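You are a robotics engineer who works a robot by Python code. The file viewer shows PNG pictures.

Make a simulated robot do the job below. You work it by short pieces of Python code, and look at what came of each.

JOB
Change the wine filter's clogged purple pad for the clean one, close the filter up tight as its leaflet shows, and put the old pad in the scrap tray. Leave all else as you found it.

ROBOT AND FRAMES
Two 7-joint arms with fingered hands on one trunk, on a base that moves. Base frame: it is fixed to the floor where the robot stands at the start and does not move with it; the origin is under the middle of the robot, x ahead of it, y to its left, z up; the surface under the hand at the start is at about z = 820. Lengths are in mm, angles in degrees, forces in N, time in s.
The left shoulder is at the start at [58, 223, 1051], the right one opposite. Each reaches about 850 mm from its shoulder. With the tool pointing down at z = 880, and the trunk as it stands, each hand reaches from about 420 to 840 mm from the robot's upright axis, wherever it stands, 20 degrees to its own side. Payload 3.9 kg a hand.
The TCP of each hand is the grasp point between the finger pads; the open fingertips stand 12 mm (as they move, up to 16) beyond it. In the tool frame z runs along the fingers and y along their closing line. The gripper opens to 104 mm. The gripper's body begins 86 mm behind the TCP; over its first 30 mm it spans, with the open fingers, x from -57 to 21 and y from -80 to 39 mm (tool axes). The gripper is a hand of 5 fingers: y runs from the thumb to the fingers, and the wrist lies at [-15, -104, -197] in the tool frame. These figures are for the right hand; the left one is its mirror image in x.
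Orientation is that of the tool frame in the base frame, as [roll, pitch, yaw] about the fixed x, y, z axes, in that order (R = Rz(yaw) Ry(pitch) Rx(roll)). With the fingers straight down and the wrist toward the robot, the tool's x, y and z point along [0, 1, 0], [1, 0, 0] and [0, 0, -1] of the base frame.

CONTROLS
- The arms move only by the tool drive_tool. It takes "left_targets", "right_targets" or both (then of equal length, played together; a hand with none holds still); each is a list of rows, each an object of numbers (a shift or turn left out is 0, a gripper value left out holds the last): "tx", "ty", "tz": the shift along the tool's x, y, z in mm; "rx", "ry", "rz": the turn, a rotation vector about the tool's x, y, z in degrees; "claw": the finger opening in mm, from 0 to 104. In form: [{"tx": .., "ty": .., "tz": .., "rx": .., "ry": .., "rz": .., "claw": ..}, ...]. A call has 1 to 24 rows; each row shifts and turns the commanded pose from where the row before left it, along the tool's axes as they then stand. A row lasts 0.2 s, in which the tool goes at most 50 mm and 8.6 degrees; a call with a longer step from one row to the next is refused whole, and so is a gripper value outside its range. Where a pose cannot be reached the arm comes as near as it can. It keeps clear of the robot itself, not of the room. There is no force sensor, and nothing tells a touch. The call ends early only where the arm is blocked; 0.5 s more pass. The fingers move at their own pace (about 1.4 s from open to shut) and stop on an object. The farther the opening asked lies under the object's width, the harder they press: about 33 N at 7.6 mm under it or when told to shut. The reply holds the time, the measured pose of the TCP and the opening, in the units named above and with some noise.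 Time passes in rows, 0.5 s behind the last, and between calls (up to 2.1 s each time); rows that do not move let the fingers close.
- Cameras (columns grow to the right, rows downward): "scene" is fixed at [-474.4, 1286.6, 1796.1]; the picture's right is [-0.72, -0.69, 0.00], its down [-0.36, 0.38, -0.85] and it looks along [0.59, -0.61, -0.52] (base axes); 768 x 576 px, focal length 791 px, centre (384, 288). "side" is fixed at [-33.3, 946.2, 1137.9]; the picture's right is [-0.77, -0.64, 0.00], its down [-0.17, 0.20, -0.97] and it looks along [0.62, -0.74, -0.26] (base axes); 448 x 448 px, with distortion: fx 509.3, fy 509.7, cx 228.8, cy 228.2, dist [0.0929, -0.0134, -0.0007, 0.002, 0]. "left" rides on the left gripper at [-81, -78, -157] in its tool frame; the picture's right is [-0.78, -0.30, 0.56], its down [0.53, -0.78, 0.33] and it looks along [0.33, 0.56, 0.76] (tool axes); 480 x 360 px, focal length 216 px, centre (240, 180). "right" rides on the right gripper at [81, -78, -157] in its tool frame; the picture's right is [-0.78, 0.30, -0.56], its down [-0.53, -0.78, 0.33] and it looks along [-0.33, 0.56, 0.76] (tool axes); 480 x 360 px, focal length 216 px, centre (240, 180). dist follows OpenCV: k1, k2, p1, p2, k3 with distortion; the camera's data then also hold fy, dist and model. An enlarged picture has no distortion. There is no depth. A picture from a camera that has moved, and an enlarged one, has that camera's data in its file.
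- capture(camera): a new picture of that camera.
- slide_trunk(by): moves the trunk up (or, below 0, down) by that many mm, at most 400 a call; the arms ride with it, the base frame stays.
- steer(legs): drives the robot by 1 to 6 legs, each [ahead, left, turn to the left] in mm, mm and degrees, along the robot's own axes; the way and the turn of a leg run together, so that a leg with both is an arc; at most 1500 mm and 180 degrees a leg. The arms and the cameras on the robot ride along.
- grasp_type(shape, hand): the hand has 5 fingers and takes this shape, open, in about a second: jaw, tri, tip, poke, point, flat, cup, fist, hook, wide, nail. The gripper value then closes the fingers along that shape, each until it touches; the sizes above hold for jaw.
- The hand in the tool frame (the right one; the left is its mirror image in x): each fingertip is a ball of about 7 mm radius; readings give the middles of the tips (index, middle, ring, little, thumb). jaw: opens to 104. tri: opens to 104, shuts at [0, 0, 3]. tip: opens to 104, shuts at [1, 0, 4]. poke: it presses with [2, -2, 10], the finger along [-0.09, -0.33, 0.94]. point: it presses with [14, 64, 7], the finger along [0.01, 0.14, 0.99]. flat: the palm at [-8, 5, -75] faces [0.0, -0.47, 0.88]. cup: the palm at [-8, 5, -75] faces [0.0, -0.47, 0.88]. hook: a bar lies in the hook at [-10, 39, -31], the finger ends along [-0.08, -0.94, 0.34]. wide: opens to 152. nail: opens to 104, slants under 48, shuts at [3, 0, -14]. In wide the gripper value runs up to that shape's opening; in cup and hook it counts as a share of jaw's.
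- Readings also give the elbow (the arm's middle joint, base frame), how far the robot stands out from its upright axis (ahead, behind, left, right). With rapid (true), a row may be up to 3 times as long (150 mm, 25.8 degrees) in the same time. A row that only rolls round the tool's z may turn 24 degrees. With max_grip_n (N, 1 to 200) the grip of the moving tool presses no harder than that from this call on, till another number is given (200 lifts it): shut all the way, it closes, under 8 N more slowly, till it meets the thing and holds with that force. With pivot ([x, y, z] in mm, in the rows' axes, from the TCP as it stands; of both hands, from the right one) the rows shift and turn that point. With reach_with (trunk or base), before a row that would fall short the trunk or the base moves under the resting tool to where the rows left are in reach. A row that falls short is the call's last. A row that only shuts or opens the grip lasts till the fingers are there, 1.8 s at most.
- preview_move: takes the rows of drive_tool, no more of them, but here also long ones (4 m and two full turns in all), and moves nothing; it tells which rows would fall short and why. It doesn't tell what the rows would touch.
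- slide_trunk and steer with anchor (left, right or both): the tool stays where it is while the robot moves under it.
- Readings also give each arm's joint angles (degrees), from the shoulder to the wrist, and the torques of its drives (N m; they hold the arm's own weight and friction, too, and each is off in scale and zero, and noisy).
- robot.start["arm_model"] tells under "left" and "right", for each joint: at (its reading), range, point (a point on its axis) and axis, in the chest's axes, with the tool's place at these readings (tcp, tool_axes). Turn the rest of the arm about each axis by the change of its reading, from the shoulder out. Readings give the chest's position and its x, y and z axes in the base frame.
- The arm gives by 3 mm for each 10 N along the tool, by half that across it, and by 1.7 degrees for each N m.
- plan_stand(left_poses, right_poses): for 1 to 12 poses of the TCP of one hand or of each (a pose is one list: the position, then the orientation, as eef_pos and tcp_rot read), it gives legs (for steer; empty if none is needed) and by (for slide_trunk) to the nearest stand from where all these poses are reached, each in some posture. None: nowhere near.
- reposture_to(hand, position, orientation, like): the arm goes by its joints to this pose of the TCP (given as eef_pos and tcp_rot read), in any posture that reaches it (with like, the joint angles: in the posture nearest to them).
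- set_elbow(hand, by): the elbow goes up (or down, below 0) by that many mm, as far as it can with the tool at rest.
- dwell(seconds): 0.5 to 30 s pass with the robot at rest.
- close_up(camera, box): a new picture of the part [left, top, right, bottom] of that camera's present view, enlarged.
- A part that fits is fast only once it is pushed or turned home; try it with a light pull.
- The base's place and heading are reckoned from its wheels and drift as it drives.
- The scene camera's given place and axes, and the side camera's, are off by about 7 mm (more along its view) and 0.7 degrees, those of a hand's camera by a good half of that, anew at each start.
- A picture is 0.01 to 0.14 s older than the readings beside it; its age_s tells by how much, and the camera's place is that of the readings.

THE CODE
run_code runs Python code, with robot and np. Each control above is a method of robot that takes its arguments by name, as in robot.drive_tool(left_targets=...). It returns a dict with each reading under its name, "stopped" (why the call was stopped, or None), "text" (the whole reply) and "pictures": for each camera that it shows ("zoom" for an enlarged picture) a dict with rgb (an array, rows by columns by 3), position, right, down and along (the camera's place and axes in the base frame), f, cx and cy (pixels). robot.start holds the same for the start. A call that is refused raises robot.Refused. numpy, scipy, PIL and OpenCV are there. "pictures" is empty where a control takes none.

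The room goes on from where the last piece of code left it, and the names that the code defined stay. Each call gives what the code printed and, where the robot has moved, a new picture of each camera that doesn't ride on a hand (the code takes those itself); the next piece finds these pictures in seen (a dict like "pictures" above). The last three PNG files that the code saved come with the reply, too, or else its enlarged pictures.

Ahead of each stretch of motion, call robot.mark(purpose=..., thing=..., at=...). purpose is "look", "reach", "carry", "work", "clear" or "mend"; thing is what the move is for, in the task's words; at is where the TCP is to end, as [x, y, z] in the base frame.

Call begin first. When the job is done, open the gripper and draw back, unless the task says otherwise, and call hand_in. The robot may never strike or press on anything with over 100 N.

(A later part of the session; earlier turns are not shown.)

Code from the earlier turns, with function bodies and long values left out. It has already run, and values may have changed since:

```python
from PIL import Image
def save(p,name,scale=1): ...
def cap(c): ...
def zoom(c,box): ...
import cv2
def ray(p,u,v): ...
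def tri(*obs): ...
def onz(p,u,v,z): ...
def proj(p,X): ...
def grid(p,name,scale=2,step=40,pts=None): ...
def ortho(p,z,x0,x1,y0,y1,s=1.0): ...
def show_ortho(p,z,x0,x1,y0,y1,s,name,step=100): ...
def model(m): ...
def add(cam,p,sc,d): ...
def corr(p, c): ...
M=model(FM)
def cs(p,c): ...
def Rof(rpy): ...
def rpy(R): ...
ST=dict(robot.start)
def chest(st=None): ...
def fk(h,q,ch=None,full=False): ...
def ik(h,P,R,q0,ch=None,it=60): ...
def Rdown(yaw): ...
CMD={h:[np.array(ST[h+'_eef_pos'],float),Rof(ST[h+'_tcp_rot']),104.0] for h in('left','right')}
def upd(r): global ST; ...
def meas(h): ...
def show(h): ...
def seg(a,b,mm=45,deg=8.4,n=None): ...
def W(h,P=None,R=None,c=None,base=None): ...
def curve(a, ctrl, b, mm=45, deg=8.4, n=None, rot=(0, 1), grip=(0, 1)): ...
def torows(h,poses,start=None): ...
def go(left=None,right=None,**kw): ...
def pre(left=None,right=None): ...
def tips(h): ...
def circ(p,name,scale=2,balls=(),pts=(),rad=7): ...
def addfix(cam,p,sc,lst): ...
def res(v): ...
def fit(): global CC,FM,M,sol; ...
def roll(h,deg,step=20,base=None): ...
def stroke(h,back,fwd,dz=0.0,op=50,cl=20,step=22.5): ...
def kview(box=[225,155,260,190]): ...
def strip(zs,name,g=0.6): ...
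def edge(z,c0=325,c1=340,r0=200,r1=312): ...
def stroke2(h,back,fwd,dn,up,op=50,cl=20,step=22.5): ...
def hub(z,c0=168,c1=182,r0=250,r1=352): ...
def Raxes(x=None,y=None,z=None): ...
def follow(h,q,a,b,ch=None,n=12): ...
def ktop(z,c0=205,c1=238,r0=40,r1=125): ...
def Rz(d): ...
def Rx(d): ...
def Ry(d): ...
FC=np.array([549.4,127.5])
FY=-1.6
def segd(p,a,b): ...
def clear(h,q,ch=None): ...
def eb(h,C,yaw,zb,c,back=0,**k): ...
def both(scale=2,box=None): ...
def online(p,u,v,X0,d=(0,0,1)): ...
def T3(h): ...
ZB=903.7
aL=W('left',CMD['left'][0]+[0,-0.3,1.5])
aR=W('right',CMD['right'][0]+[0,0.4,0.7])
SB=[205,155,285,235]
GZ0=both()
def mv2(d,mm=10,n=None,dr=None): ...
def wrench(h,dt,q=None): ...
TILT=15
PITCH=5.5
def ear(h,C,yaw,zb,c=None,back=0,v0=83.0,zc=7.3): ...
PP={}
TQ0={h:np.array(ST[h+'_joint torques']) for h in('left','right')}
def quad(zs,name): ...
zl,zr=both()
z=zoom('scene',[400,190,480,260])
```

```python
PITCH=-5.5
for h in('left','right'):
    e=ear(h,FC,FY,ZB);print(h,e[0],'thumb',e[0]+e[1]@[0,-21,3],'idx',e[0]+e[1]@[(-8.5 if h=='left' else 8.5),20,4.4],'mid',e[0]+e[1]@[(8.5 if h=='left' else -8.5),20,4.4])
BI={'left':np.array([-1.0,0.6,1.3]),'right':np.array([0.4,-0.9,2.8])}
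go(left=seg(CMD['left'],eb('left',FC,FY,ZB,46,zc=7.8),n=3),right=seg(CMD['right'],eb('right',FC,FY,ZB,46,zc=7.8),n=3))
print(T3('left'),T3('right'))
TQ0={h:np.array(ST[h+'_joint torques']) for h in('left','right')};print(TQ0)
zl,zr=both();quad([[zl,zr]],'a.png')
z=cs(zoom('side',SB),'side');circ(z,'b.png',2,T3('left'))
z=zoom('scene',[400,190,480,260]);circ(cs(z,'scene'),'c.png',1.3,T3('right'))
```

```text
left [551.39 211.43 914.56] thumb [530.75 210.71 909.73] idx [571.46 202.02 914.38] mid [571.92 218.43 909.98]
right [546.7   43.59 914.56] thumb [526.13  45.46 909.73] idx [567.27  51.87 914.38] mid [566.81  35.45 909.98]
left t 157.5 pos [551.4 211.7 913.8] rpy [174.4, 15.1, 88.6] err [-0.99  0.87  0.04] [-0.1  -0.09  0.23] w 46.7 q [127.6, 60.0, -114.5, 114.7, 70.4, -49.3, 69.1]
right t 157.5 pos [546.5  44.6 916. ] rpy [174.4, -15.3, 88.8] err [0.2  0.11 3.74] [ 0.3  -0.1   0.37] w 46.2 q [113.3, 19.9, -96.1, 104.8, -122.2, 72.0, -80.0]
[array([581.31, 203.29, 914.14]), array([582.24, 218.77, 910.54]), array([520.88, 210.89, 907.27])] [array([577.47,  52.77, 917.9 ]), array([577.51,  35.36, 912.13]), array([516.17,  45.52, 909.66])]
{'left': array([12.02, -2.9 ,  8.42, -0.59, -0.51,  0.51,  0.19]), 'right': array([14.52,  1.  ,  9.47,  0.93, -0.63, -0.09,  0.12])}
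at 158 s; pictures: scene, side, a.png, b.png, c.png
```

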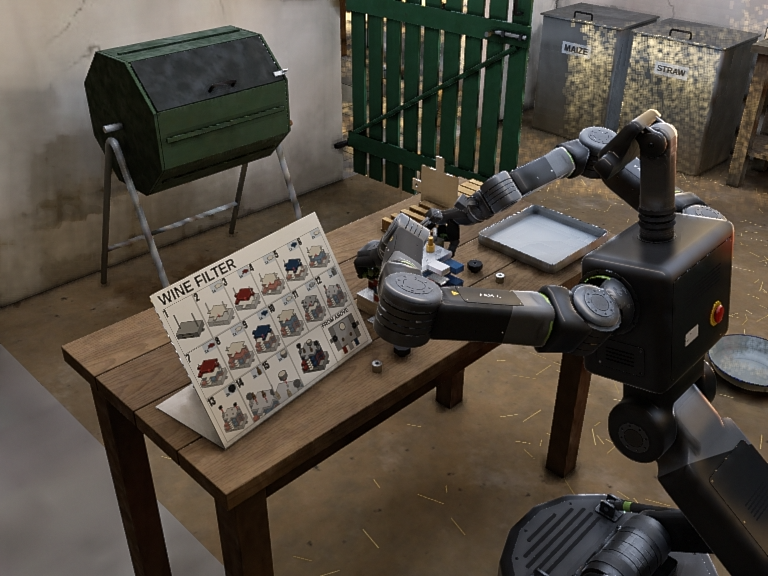

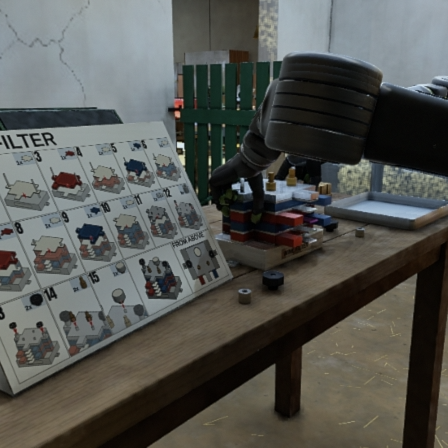

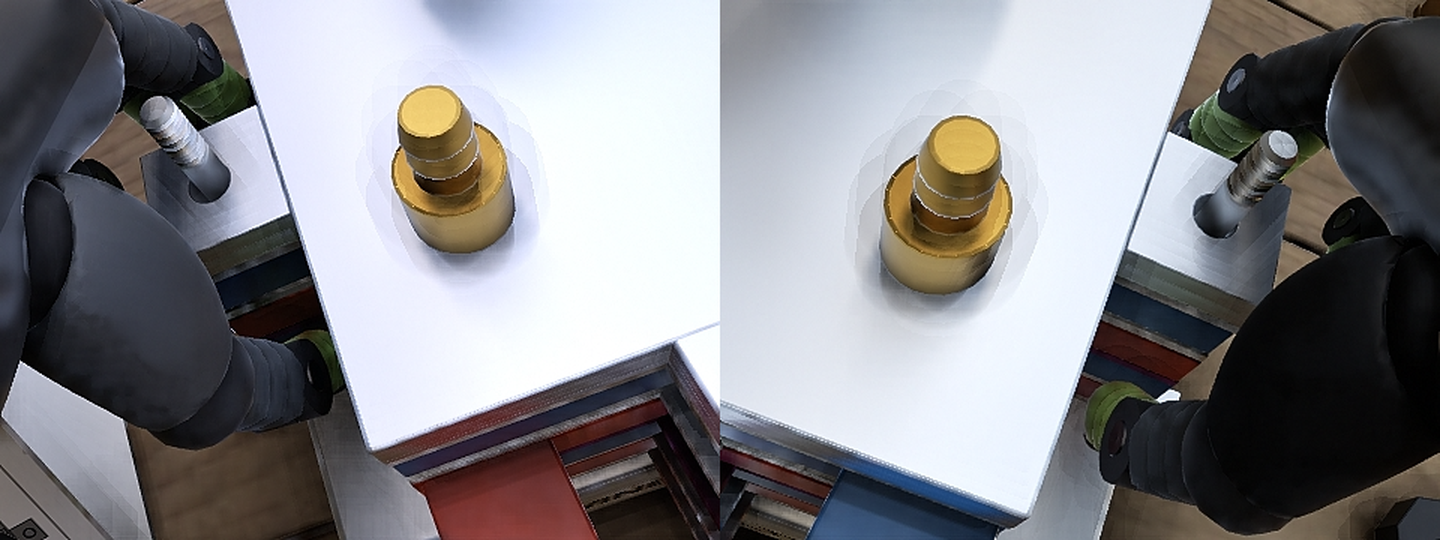

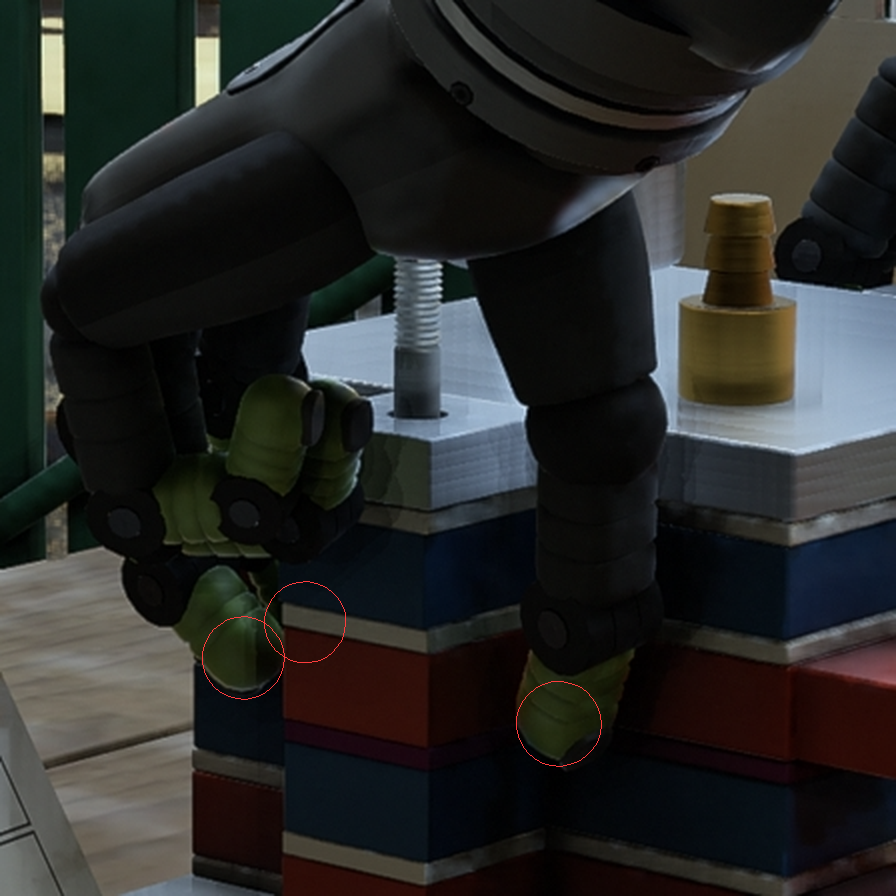

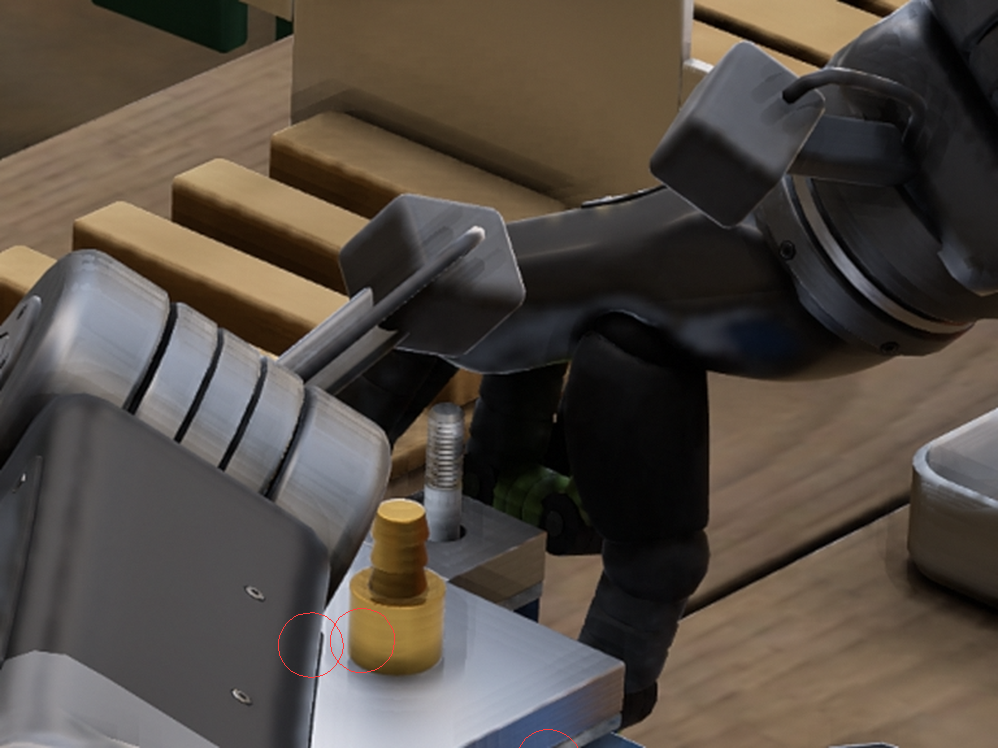

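```python
robot.mark(purpose='reach',thing="red plate's ears",at=[551.4,211.5,915])
aL=W('left',CMD['left'][0]+[0,-0.2,0.8]);aR=W('right',CMD['right'][0]+[0,-0.4,-0.5])
go(left=[aL,W('left',c=15,base=aL)],right=[aR,W('right',c=15,base=aR)],max_grip_n=16)
print(T3('left'),T3('right'),ST['left_fingertips'],ST['right_fingertips'])
def forces(): print([wrench(h,np.array(ST[h+'_joint torques'])-TQ0[h]) for h in TQ0])
forces()
G0={h:[CMD[h][0].copy(),CMD[h][1].copy(),CMD[h][2]] for h in CMD};G0m={h:meas(h) for h in CMD}
z=cs(zoom('side',SB),'side');circ(z,'a.png',2)
GZ0=both()
robot.mark(purpose='carry',thing='upper stack of plates and pads',at=[552,211,928])
mv2([0,0,13],mm=3.3)
forces();print(ST['left_fingertips'],ST['right_fingertips'])
z=cs(zoom('side',SB),'side');circ(z,'b.png',2)
GZ1=both();quad([GZ0,GZ1],'c.png')
```

```text
left t 159.6 pos [551.2 211.3 914.1] rpy [174.4, 15.0, 88.7] err [-1.19  0.67 -0.46] [-0.   -0.1   0.33] w 28.5 q [127.7, 60.0, -114.5, 114.8, 70.8, -49.6, 68.9]
right t 159.6 pos [547.5  44.  915. ] rpy [174.6, -15.1, 88.7] err [ 1.2  -0.09  3.24] [0.1  0.09 0.33] w 26.7 q [113.2, 20.0, -96.1, 104.8, -122.1, 72.0, -80.0]
[array([571.46, 202.6 , 914.64]), array([571.97, 219.7 , 910.9 ]), array([529.93, 210.75, 907.54])] [array([568.06,  51.71, 916.18]), array([567.45,  35.63, 910.16]), array([527.53,  45.33, 909.84])] [[-8.1, 20.2, 3.6], [9.4, 20.4, 2.8], [25.5, -6.6, -65.2], [37.4, -6.8, -69.9], [0.7, -21.8, 4.5]] [[8.2, 20.2, 2.9], [-8.9, 19.8, 4.5], [-24.9, -5.7, -64.1], [-36.1, -6.1, -68.7], [-0.5, -20.4, 3.3]]
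[array([ 1.21, -0.09,  4.08,  0.24,  0.14,  0.11]), array([-2.52,  0.96,  2.21, -0.29,  0.12, -0.17])]
left t 160.8 pos [550.3 210.3 929.6] rpy [174.4, 14.9, 88.6] err [-2.09 -0.33  2.04] [ 0.1  -0.1   0.23] w 25.5 q [128.8, 60.0, -113.5, 114.5, 72.8, -50.9, 67.7]
right t 160.8 pos [546.5  43.2 924.3] rpy [174.8, -15.1, 88.7] err [ 0.2  -0.89 -0.46] [0.11 0.29 0.38] w 26.2 q [114.3, 20.0, -96.1, 104.6, -120.7, 72.0, -80.4]
[array([ 0.26,  1.34,  7.6 ,  0.14,  0.27, -0.06]), array([-3.01, -0.23,  9.29, -0.19,  0.33,  0.05])]
[[-8.7, 20.3, 3.4], [9.3, 20.3, 3.9], [25.0, -4.1, -65.7], [37.4, -6.8, -69.9], [0.7, -21.8, 4.5]] [[8.2, 20.2, 2.9], [-8.9, 19.8, 4.5], [-24.9, -4.7, -65.9], [-37.1, -4.6, -69.9], [-0.5, -20.4, 3.3]]
at 161 s; pictures: scene, side, a.png, b.png, c.png
```

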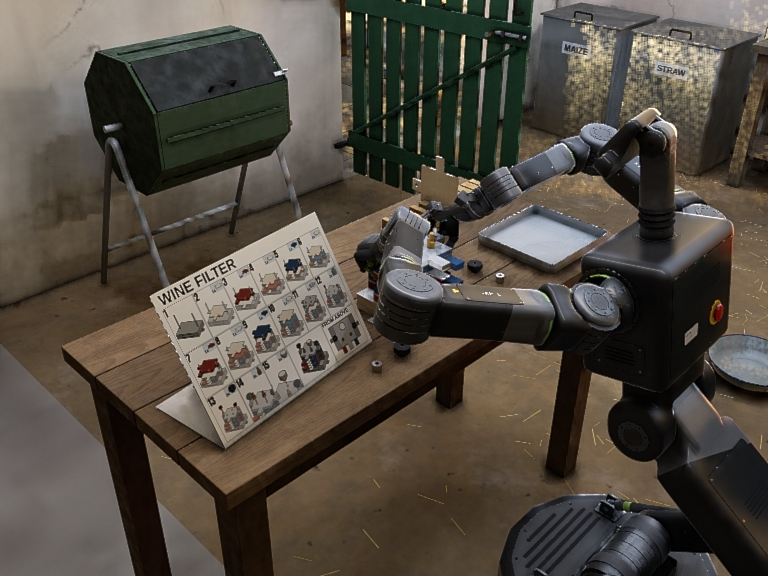

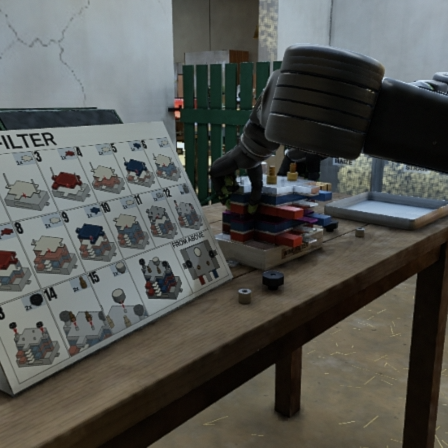

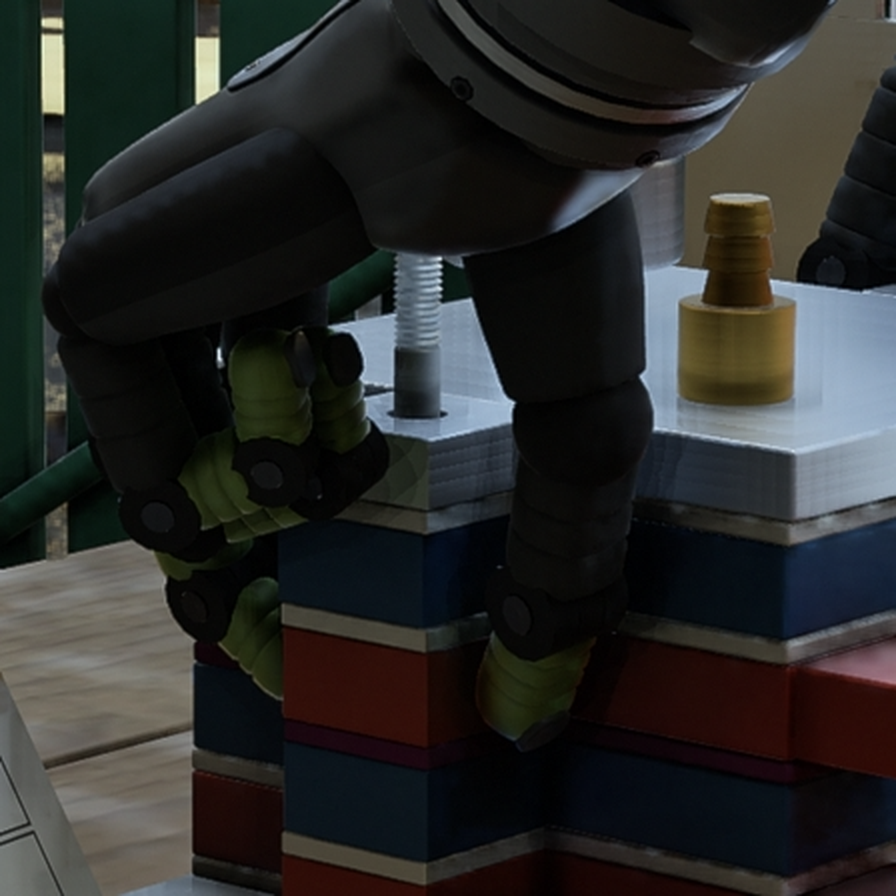

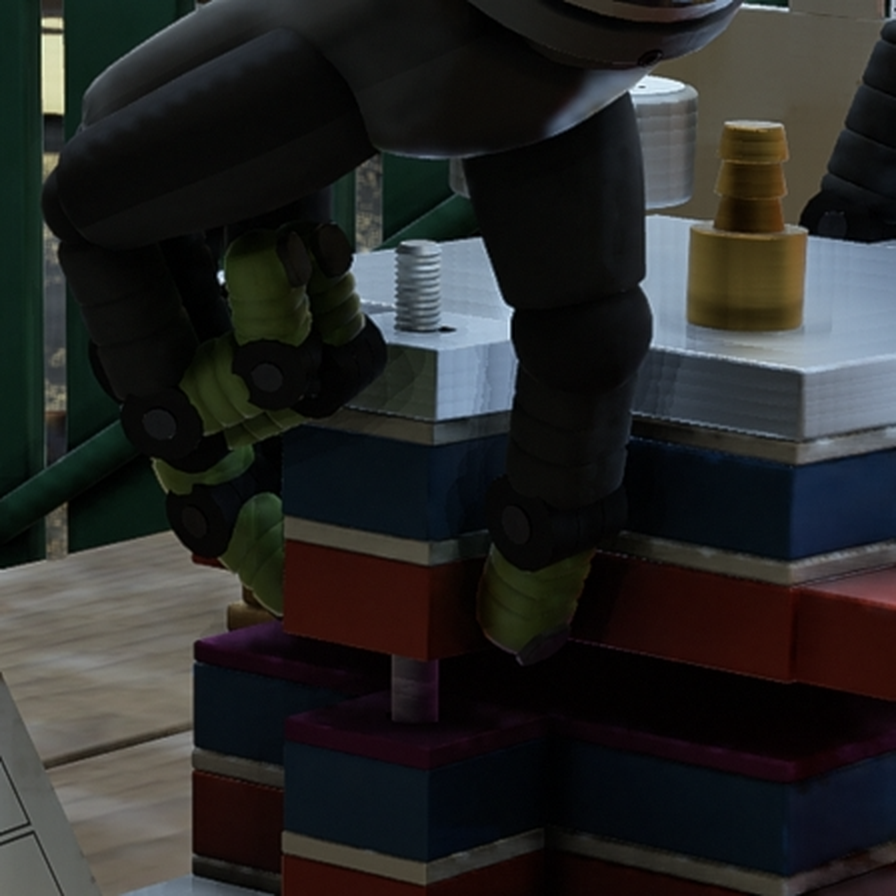

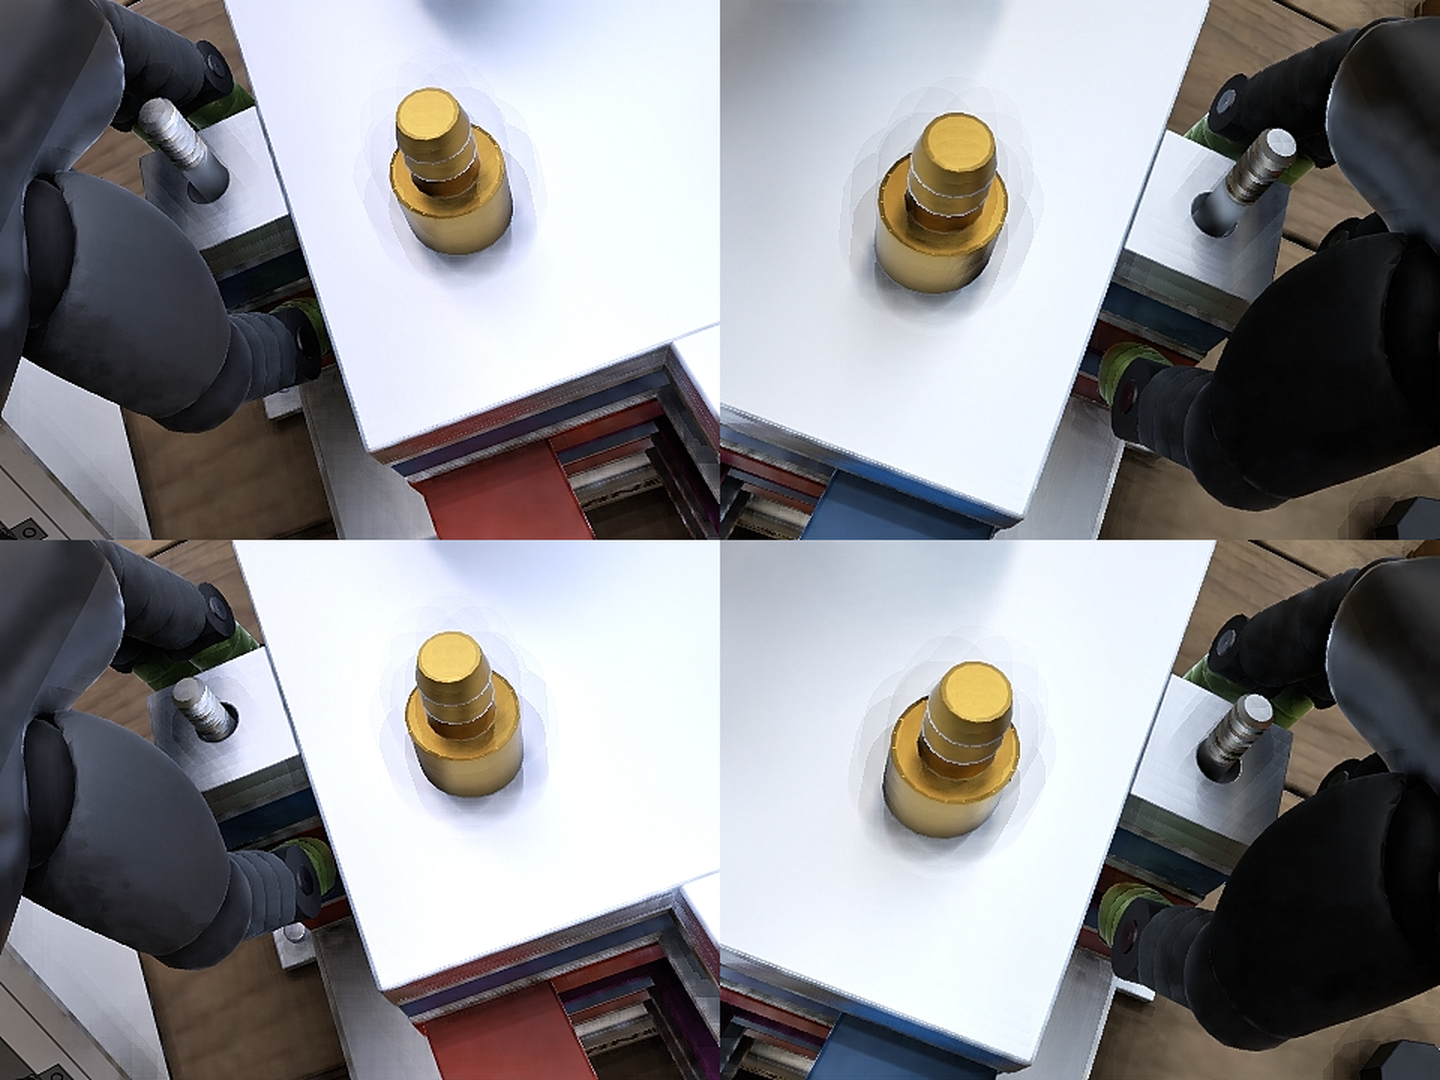

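```python
def off(): return {h:meas(h)[0]-G0m[h][0] for h in G0m}
mv2([0.4,0.5,3],dr=[0.5,0.5,9],n=3);print(off());forces()
z=cs(zoom('side',[205,135,335,235]),'side');circ(z,'b.png',2)
GZ2=both();quad([GZ0,GZ2],'c.png')
```

```text
left t 161.8 pos [552.4 211.6 933.9] rpy [174.4, 15.0, 88.6] err [-0.39  0.47  3.34] [-0.   -0.1   0.23] w 25.5 q [129.0, 60.0, -113.3, 114.3, 73.3, -51.0, 67.2]
right t 161.8 pos [547.4  43.6 933.9] rpy [174.7, -15.1, 88.8] err [ 0.6  -0.99  0.14] [0.1  0.19 0.45] w 25.8 q [115.1, 19.8, -95.5, 104.0, -119.5, 72.3, -81.3]
{'left': array([ 1.2,  0.3, 19.8]), 'right': array([-0.1, -0.4, 18.9])}
[array([ 0.49,  3.01,  6.45, -0.06,  0.15, -0.16]), array([-2.66, -0.78, 10.52, -0.04,  0.27,  0.11])]
at 162 s; pictures: scene, side, b.png, c.png
```

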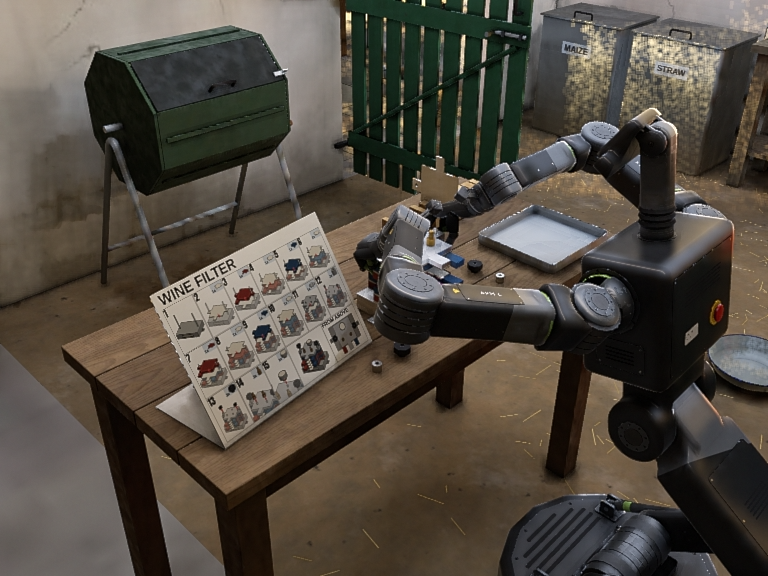

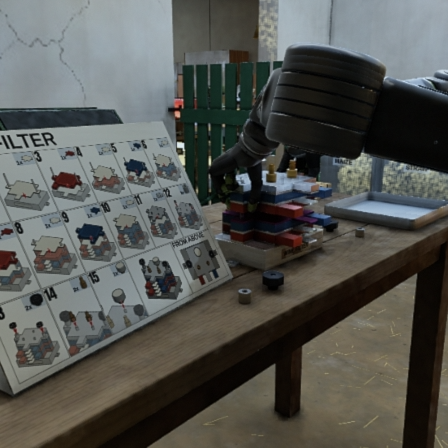

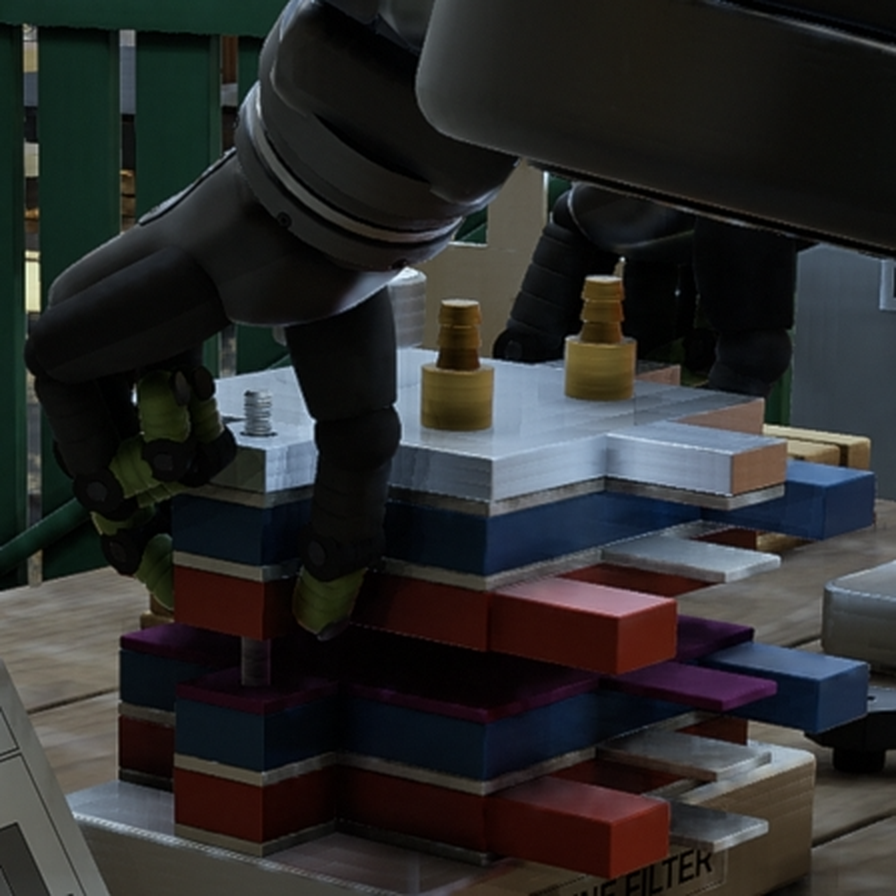

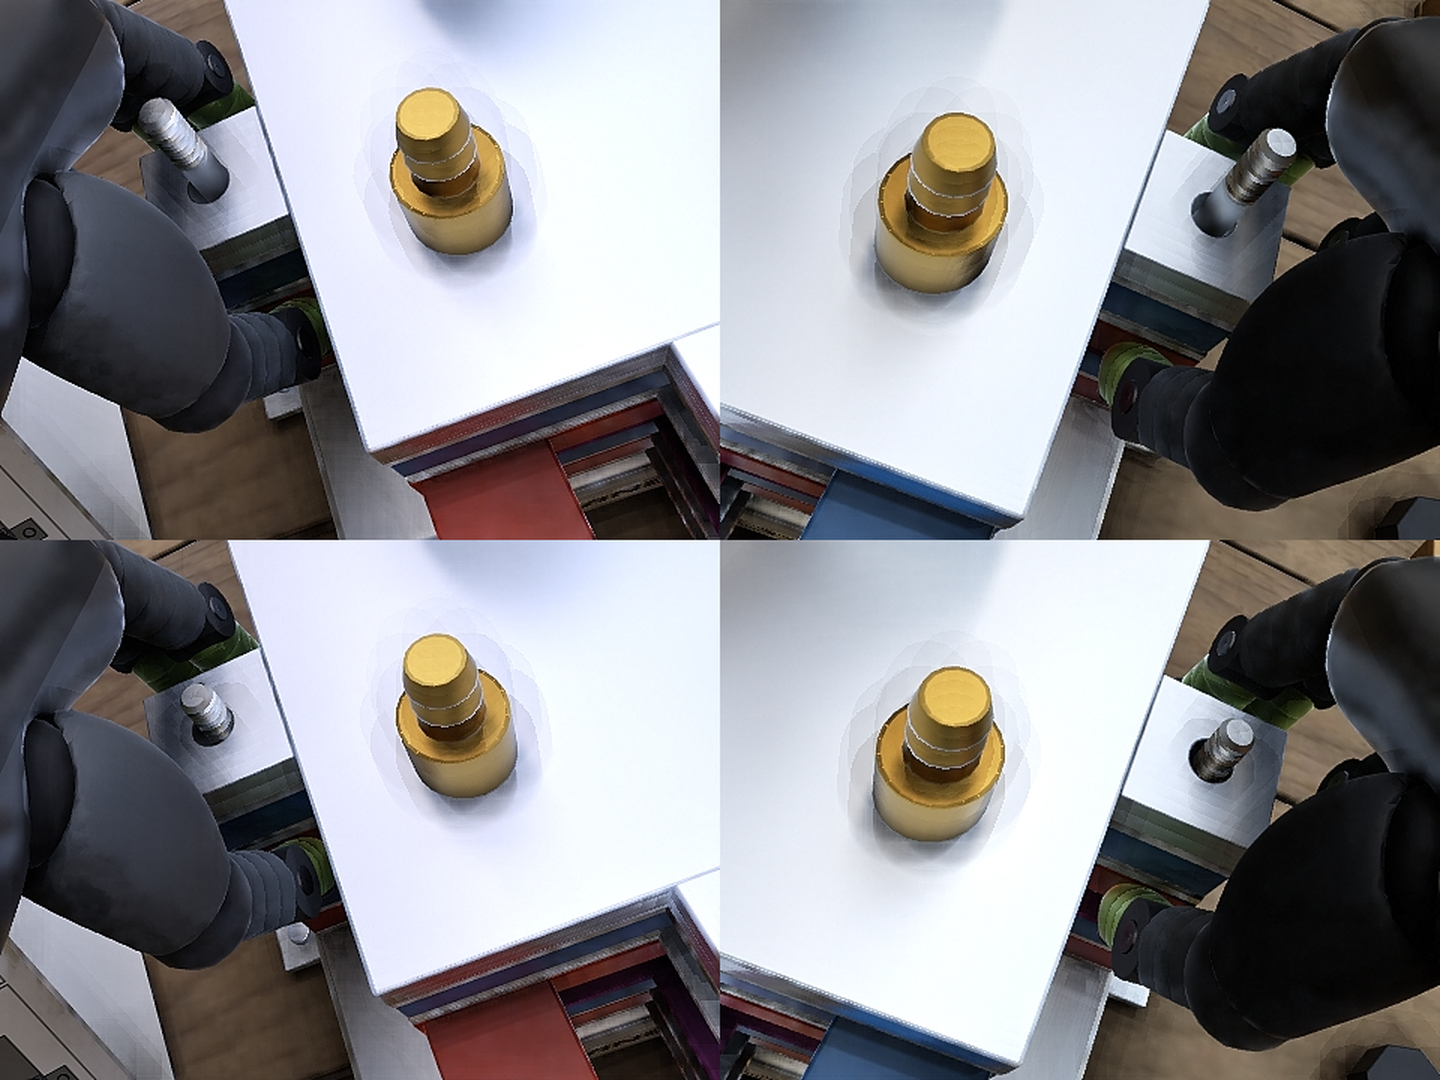

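```python
def track(z0,z1,box):
    a=cv2.cvtColor(np.asarray(z0['rgb']).astype(np.uint8),cv2.COLOR_RGB2GRAY);b=cv2.cvtColor(np.asarray(z1['rgb']).astype(np.uint8),cv2.COLOR_RGB2GRAY)
    x0,y0,x1,y1=box;r=cv2.matchTemplate(b,a[y0:y1,x0:x1],cv2.TM_CCOEFF_NORMED);j,i=np.unravel_index(r.argmax(),r.shape)
    def sp(l,c,rr): return 0.5*(l-rr)/(l-2*c+rr)
    dx=sp(*r[j,i-1:i+2]) if 0<i<r.shape[1]-1 else 0;dy=sp(*r[j-1:j+2,i]) if 0<j<r.shape[0]-1 else 0
    return round(float(i+dx-x0),1),round(float(j+dy-y0),1),round(float(r.max()),2)
def slip(Z,Z0=None):
    Z0=Z0 or GZ2
    print('slip px L',track(Z0[0],Z[0],(140,70,215,150)),'R',track(Z0[1],Z[1],(255,85,330,170)))
slip(GZ0);slip(GZ1)
mv2([0,0,30],mm=7.5);print(off());forces();GZ3=both();slip(GZ3)
o=off();dz=o['left'][2]-o['right'][2]
mv2([0,0,47-dz/2],dr=[0,0,47+dz/2],mm=9.5);print(off());forces();GZ4=both();slip(GZ4)
z=cs(zoom('side',[205,100,335,230]),'side');circ(z,'b.png',2)
quad([GZ3,GZ4],'c.png');print(ST['left_elbow'],ST['right_elbow'])
G1={h:[CMD[h][0].copy(),CMD[h][1].copy(),CMD[h][2]] for h in CMD};G1m={h:meas(h) for h in CMD}
```

```text
slip px L (-3.1, -1.4, 0.92) R (1.7, -4.0, 0.96)
slip px L (3.2, -1.8, 0.9) R (5.2, -0.2, 0.92)
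left t 163.0 pos [552.1 211.3 963.8] rpy [174.4, 15.0, 88.6] err [-0.69  0.17  3.24] [-0.   -0.1   0.23] w 25.5 q [131.3, 59.3, -110.9, 112.6, 78.1, -54.0, 64.2]
right t 163.0 pos [546.5  43.5 966.9] rpy [174.6, -15.2, 88.7] err [-0.3  -1.09  3.14] [0.2  0.09 0.33] w 25.4 q [117.9, 20.1, -93.1, 102.9, -115.5, 73.9, -84.0]
{'left': array([ 0.9,  0. , 49.7]), 'right': array([-1. , -0.5, 51.9])}
[array([ 3.64,  1.16,  6.45,  0.23,  0.51, -0.1 ]), array([-2.13, -0.06,  8.91, -0.42,  0.47, -0.08])]
slip px L (-1.7, 2.9, 0.86) R (-4.3, -0.6, 0.93)
left t 164.6 pos [ 552.3  210.2 1010.6] rpy [174.6, 15.1, 88.5] err [-0.49 -0.93  1.94] [-0.1   0.1   0.07] w 25.4 q [136.1, 57.7, -110.1, 109.1, 85.4, -57.3, 60.0]
right t 164.6 pos [ 546.6   44.2 1011.8] rpy [174.5, -15.1, 88.7] err [-0.2  -0.39  2.14] [ 0.1 -0.   0.3] w 25.4 q [120.9, 19.5, -90.0, 99.7, -110.6, 76.0, -88.0]
{'left': array([ 1.1, -1.1, 96.5]), 'right': array([-0.9,  0.2, 96.8])}
[array([ 3.19,  0.88,  8.27,  0.4 ,  0.85, -0.1 ]), array([ 0.18, -0.88,  7.89, -0.3 ,  0.42,  0.04])]
slip px L (0.4, 2.9, 0.87) R (-3.9, 1.3, 0.94)
[214.9, 491.2, 1156.9] [353.1, -315.1, 1164.0]
at 165 s; pictures: scene, side, b.png, c.png
```

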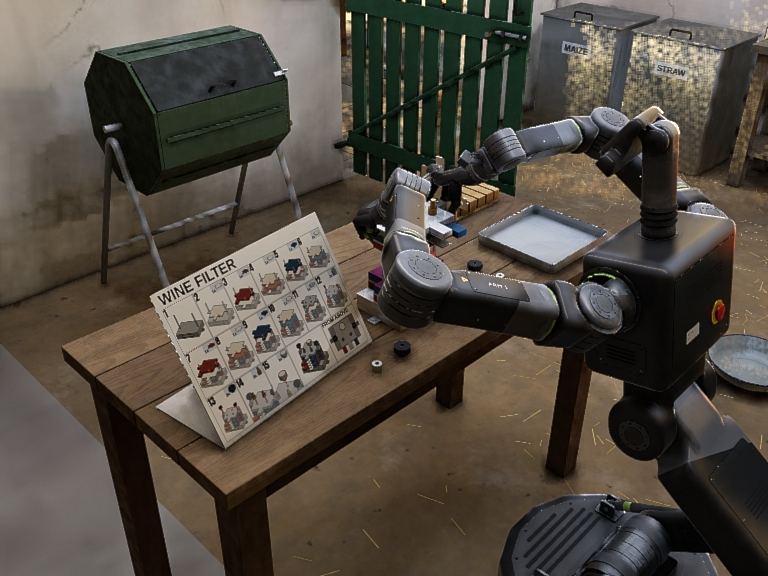

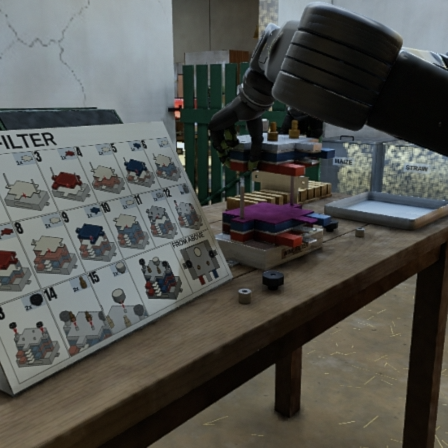

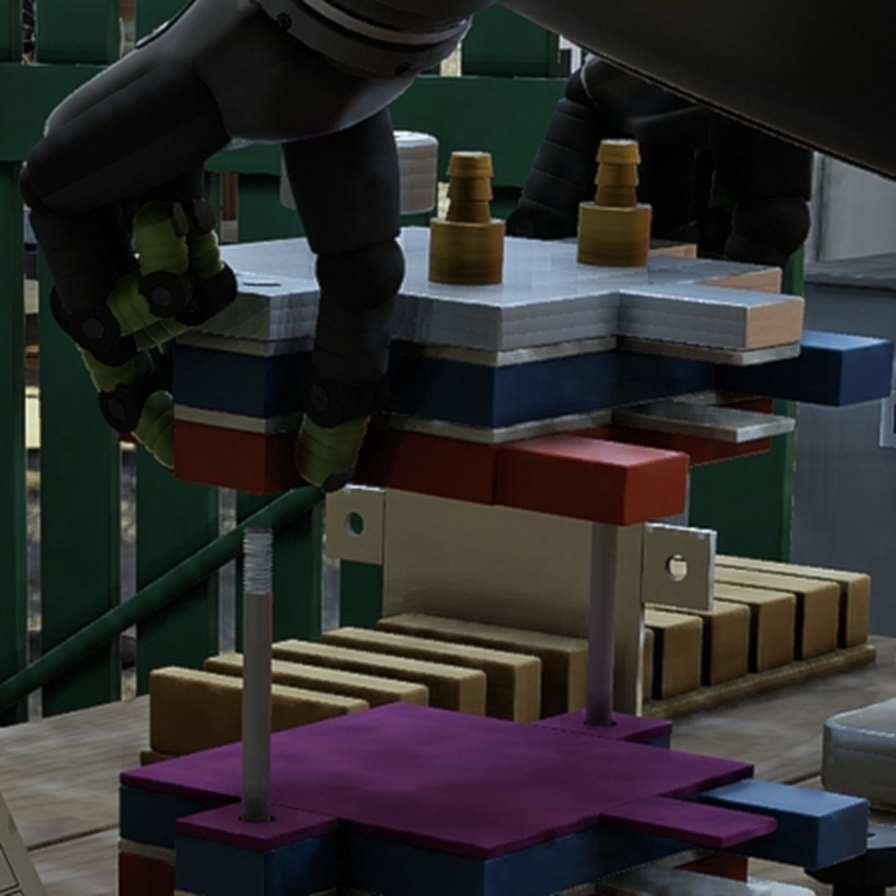

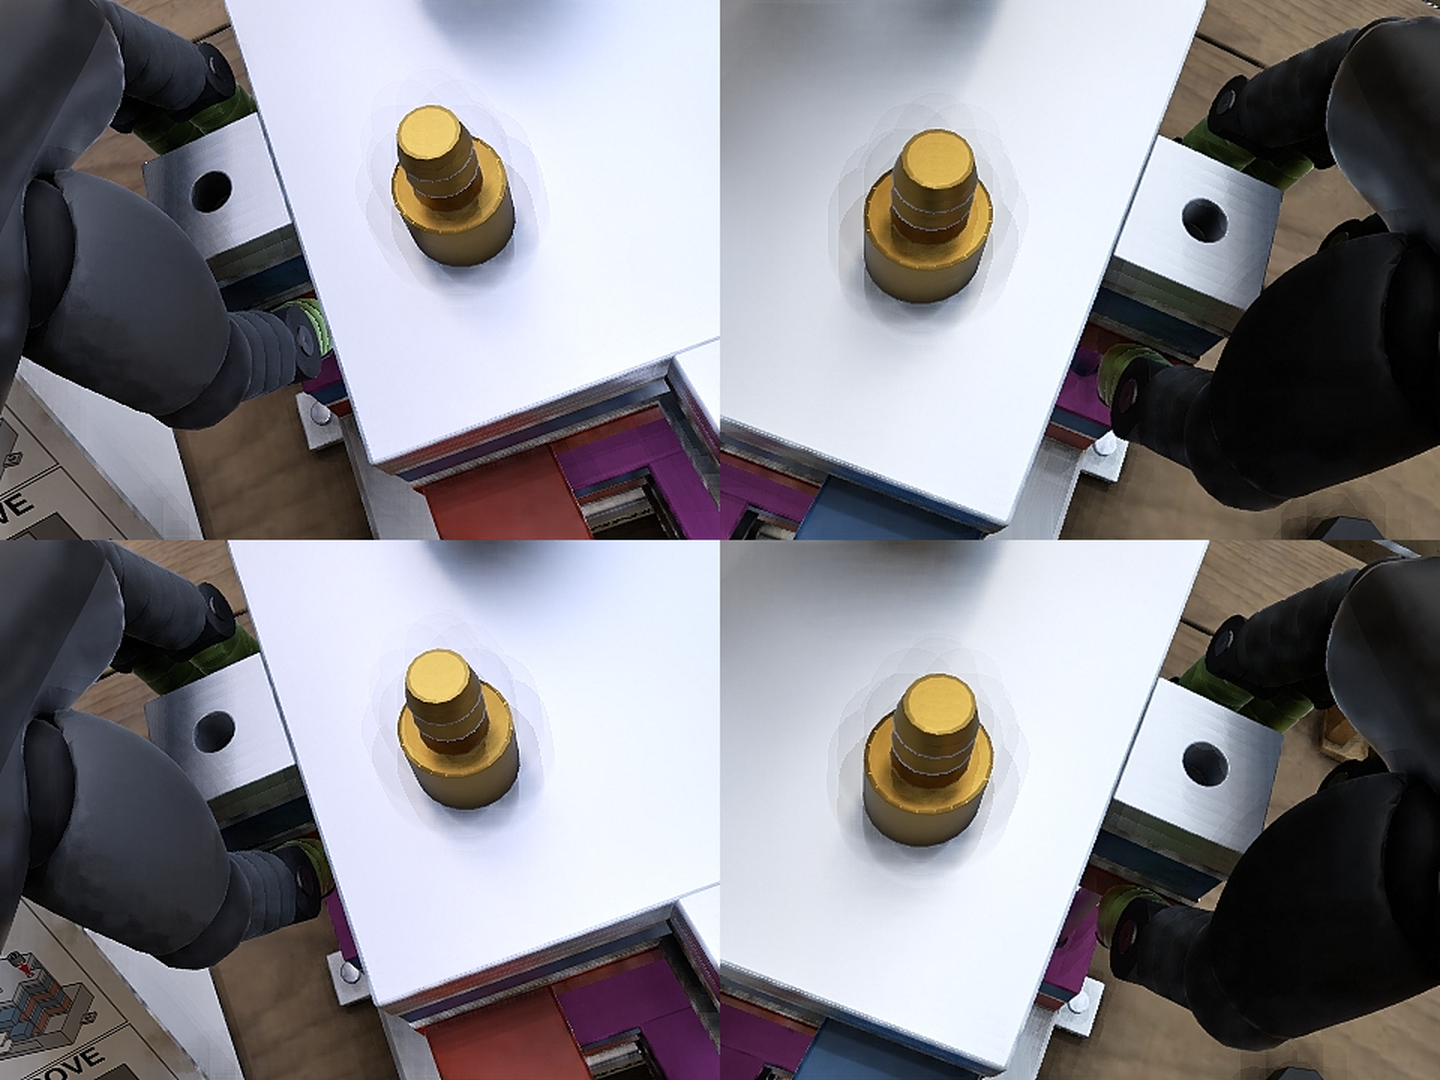

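```python
ZUP=z
for nm,(u,v),X in(('tab',(622,524),M['r1L']),('nearL',(494,503),M['nearL']),('eLon',(266,493),M['eLon']),('eLof',(176,479),M['eLof']),('bluetab',(843,403),M['b1L'])): print(nm,online(z,u/2,v/2,X))
for cx,cy in((745,66),(760,66),(770,66)):
  for h in('left','right'):
    q=np.array(ST[h+'_joint angles']);a=[*fk(h,q),0]
    for lab,C,zb in(('over',[cx,cy],1000),('down',[cx,cy],820)):
        b=ear(h,C,FY,zb,0);q,w=follow(h,q,a,b,None,n=8);a=b
        print(cx,h,lab,q.round(0),round(w,1),clear(h,q))
```

```text
tab [446.47 193.8  993.49]
nearL [486.38 194.93 994.98]
eLon [537.04 225.45 996.24]
eLof [568.06 224.57 996.84]
bluetab [ 443.64   94.82 1014.33]
745 left over [ 119.   24. -104.   52.   99.  -52.   34.] 0.0 (140, 197, array([ 351.,  337., 1148.]), array([ 626.,  216., 1187.]))
745 left down [ 106.   26. -112.   59.   88.  -34.   45.] 0.0 (75, 54, array([ 362.,  349., 1073.]), array([ 626.,  216., 1007.]))
745 right over [ 113.    8.  -89.   47. -103.   61. -129.] 0.0 (406, 247, array([ 377., -251., 1125.]), array([ 618.,  -77., 1187.]))
745 right down [  98.   11.  -97.   54. -115.   46. -117.] 0.0 (389, 144, array([ 384., -268., 1039.]), array([ 618.,  -77., 1007.]))
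760 left over [ 118.   20. -103.   45.  101.  -53.   29.] 0.0 (136, 193, array([ 359.,  319., 1143.]), array([ 641.,  216., 1187.]))
760 left down [ 104.   23. -110.   52.   92.  -34.   39.] 0.0 (73, 57, array([ 368.,  334., 1065.]), array([ 641.,  216., 1007.]))
760 right over [ 113.    5.  -88.   39. -101.   60. -135.] 0.0 (406, 248, array([ 379., -230., 1123.]), array([ 633.,  -77., 1187.]))
760 right down [  98.    8.  -95.   47. -112.   45. -122.] 0.0 (390, 152, array([ 386., -251., 1036.]), array([ 633.,  -77., 1007.]))
770 left over [ 117.   18. -102.   39.  103.  -54.   26.] 0.0 (134, 190, array([ 365.,  303., 1138.]), array([ 651.,  216., 1187.]))
770 left down [ 103.   21. -108.   47.   95.  -35.   34.] 0.0 (72, 57, array([ 372.,  323., 1059.]), array([ 651.,  216., 1007.]))
770 right over [ 112.    2.  -87.   32. -100.   60. -139.] 0.0 (406, 246, array([ 379., -212., 1121.]), array([ 643.,  -77., 1187.]))
770 right down [  97.    6.  -94.   42. -110.   45. -127.] 0.0 (391, 157, array([ 387., -237., 1033.]), array([ 643.,  -77., 1007.]))
at 165 s; pictures: none, as the robot has not moved
```

```python
def both_path(offs):
    return {h:[W(h,CMD[h][0]+d) for d in offs] for h in('left','right')}
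def ease(pts,step):
    pts=np.array(pts);s=np.r_[0,np.cumsum(np.linalg.norm(np.diff(pts,axis=0),axis=1))]
    L=s[-1];n=int(np.ceil(L/step))+2
    v=np.minimum(np.minimum(np.arange(1,n+1),np.arange(n,0,-1)),3.0);c=np.cumsum(v)/v.sum()*L
    return [np.array([np.interp(x,s,pts[:,j]) for j in range(3)]) for x in c]
def bez(*P,n=60):
    from math import comb
    P=np.array(P,float);k=len(P)-1;t=np.linspace(0,1,n)[:,None]
    return list(sum(comb(k,i)*t**i*(1-t)**(k-i)*P[i] for i in range(k+1)))
D=np.array([752,76])-FC
PATH=[np.zeros(3)]+bez([120,D[1]*0.65,3],[D[0],D[1],5],[D[0],D[1],-20],[D[0],D[1],-150])
offs=ease(PATH,20);print(len(offs))
robot.mark(purpose='carry',thing='upper stack of plates and pads',at=[754,160,832])
PP=both_path(offs);pre(**PP);go(**PP)
print(off());forces();GZ5=both();slip(GZ5)
for h in('left','right'): print(clear(h,ST[h+'_joint angles']),ST[h+'_elbow'])
z=cs(zoom('side',[120,100,300,280]),'side');circ(z,'b.png',2)
L6=cap('left');R6=cap('right');quad([[L6,R6]],'a.png')
z=zoom('scene',[300,160,480,295]);circ(cs(z,'scene'),'c.png',1.3)
```

```text
19
every row is in reach
left fingertips at the last pose, as now bent (base frame): [[774.0, 151.0, 861.0], [775.0, 168.0, 857.0], [745.0, 202.0, 918.0], [743.0, 214.0, 918.0], [733.0, 160.0, 856.0]]
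right fingertips at the last pose, as now bent (base frame): [[770.0, 2.0, 863.0], [769.0, -16.0, 859.0], [737.0, -48.0, 918.0], [736.0, -62.0, 920.0], [728.0, -5.0, 858.0]]
left t 169.5 pos [754.2 161.6 860.6] rpy [174.5, 15.1, 88.4] err [-1.19  1.97  1.94] [-0.1  0.   0. ] w 25.7 q [107.9, 27.4, -108.1, 59.3, 89.2, -38.1, 41.9]
right t 169.5 pos [749.9  -7.  863.8] rpy [174.5, -15.1, 88.7] err [ 0.5  -0.09  4.14] [ 0.1 -0.   0.3] w 25.3 q [101.5, 10.1, -94.1, 53.4, -112.6, 49.7, -119.5]
{'left': array([203. , -49.7, -53.5]), 'right': array([202.4, -51. , -51.2])}
[array([-11.96,   6.67,  17.3 ,  -0.17,  -0.5 ,   0.02]), array([-4.59, -1.08, 11.37, -0.08, -0.35, -0.07])]
slip px L (-1.3, 5.7, 0.86) R (-5.9, 3.6, 0.92)
(73, 80, array([ 360.,  357., 1081.]), array([ 630.,  225., 1039.])) [356.5, 360.1, 1081.4]
(382, 149, array([ 388., -261., 1052.]), array([ 623.,  -69., 1041.])) [384.2, -260.9, 1055.6]
at 170 s; pictures: scene, side, b.png, a.png, c.png
```

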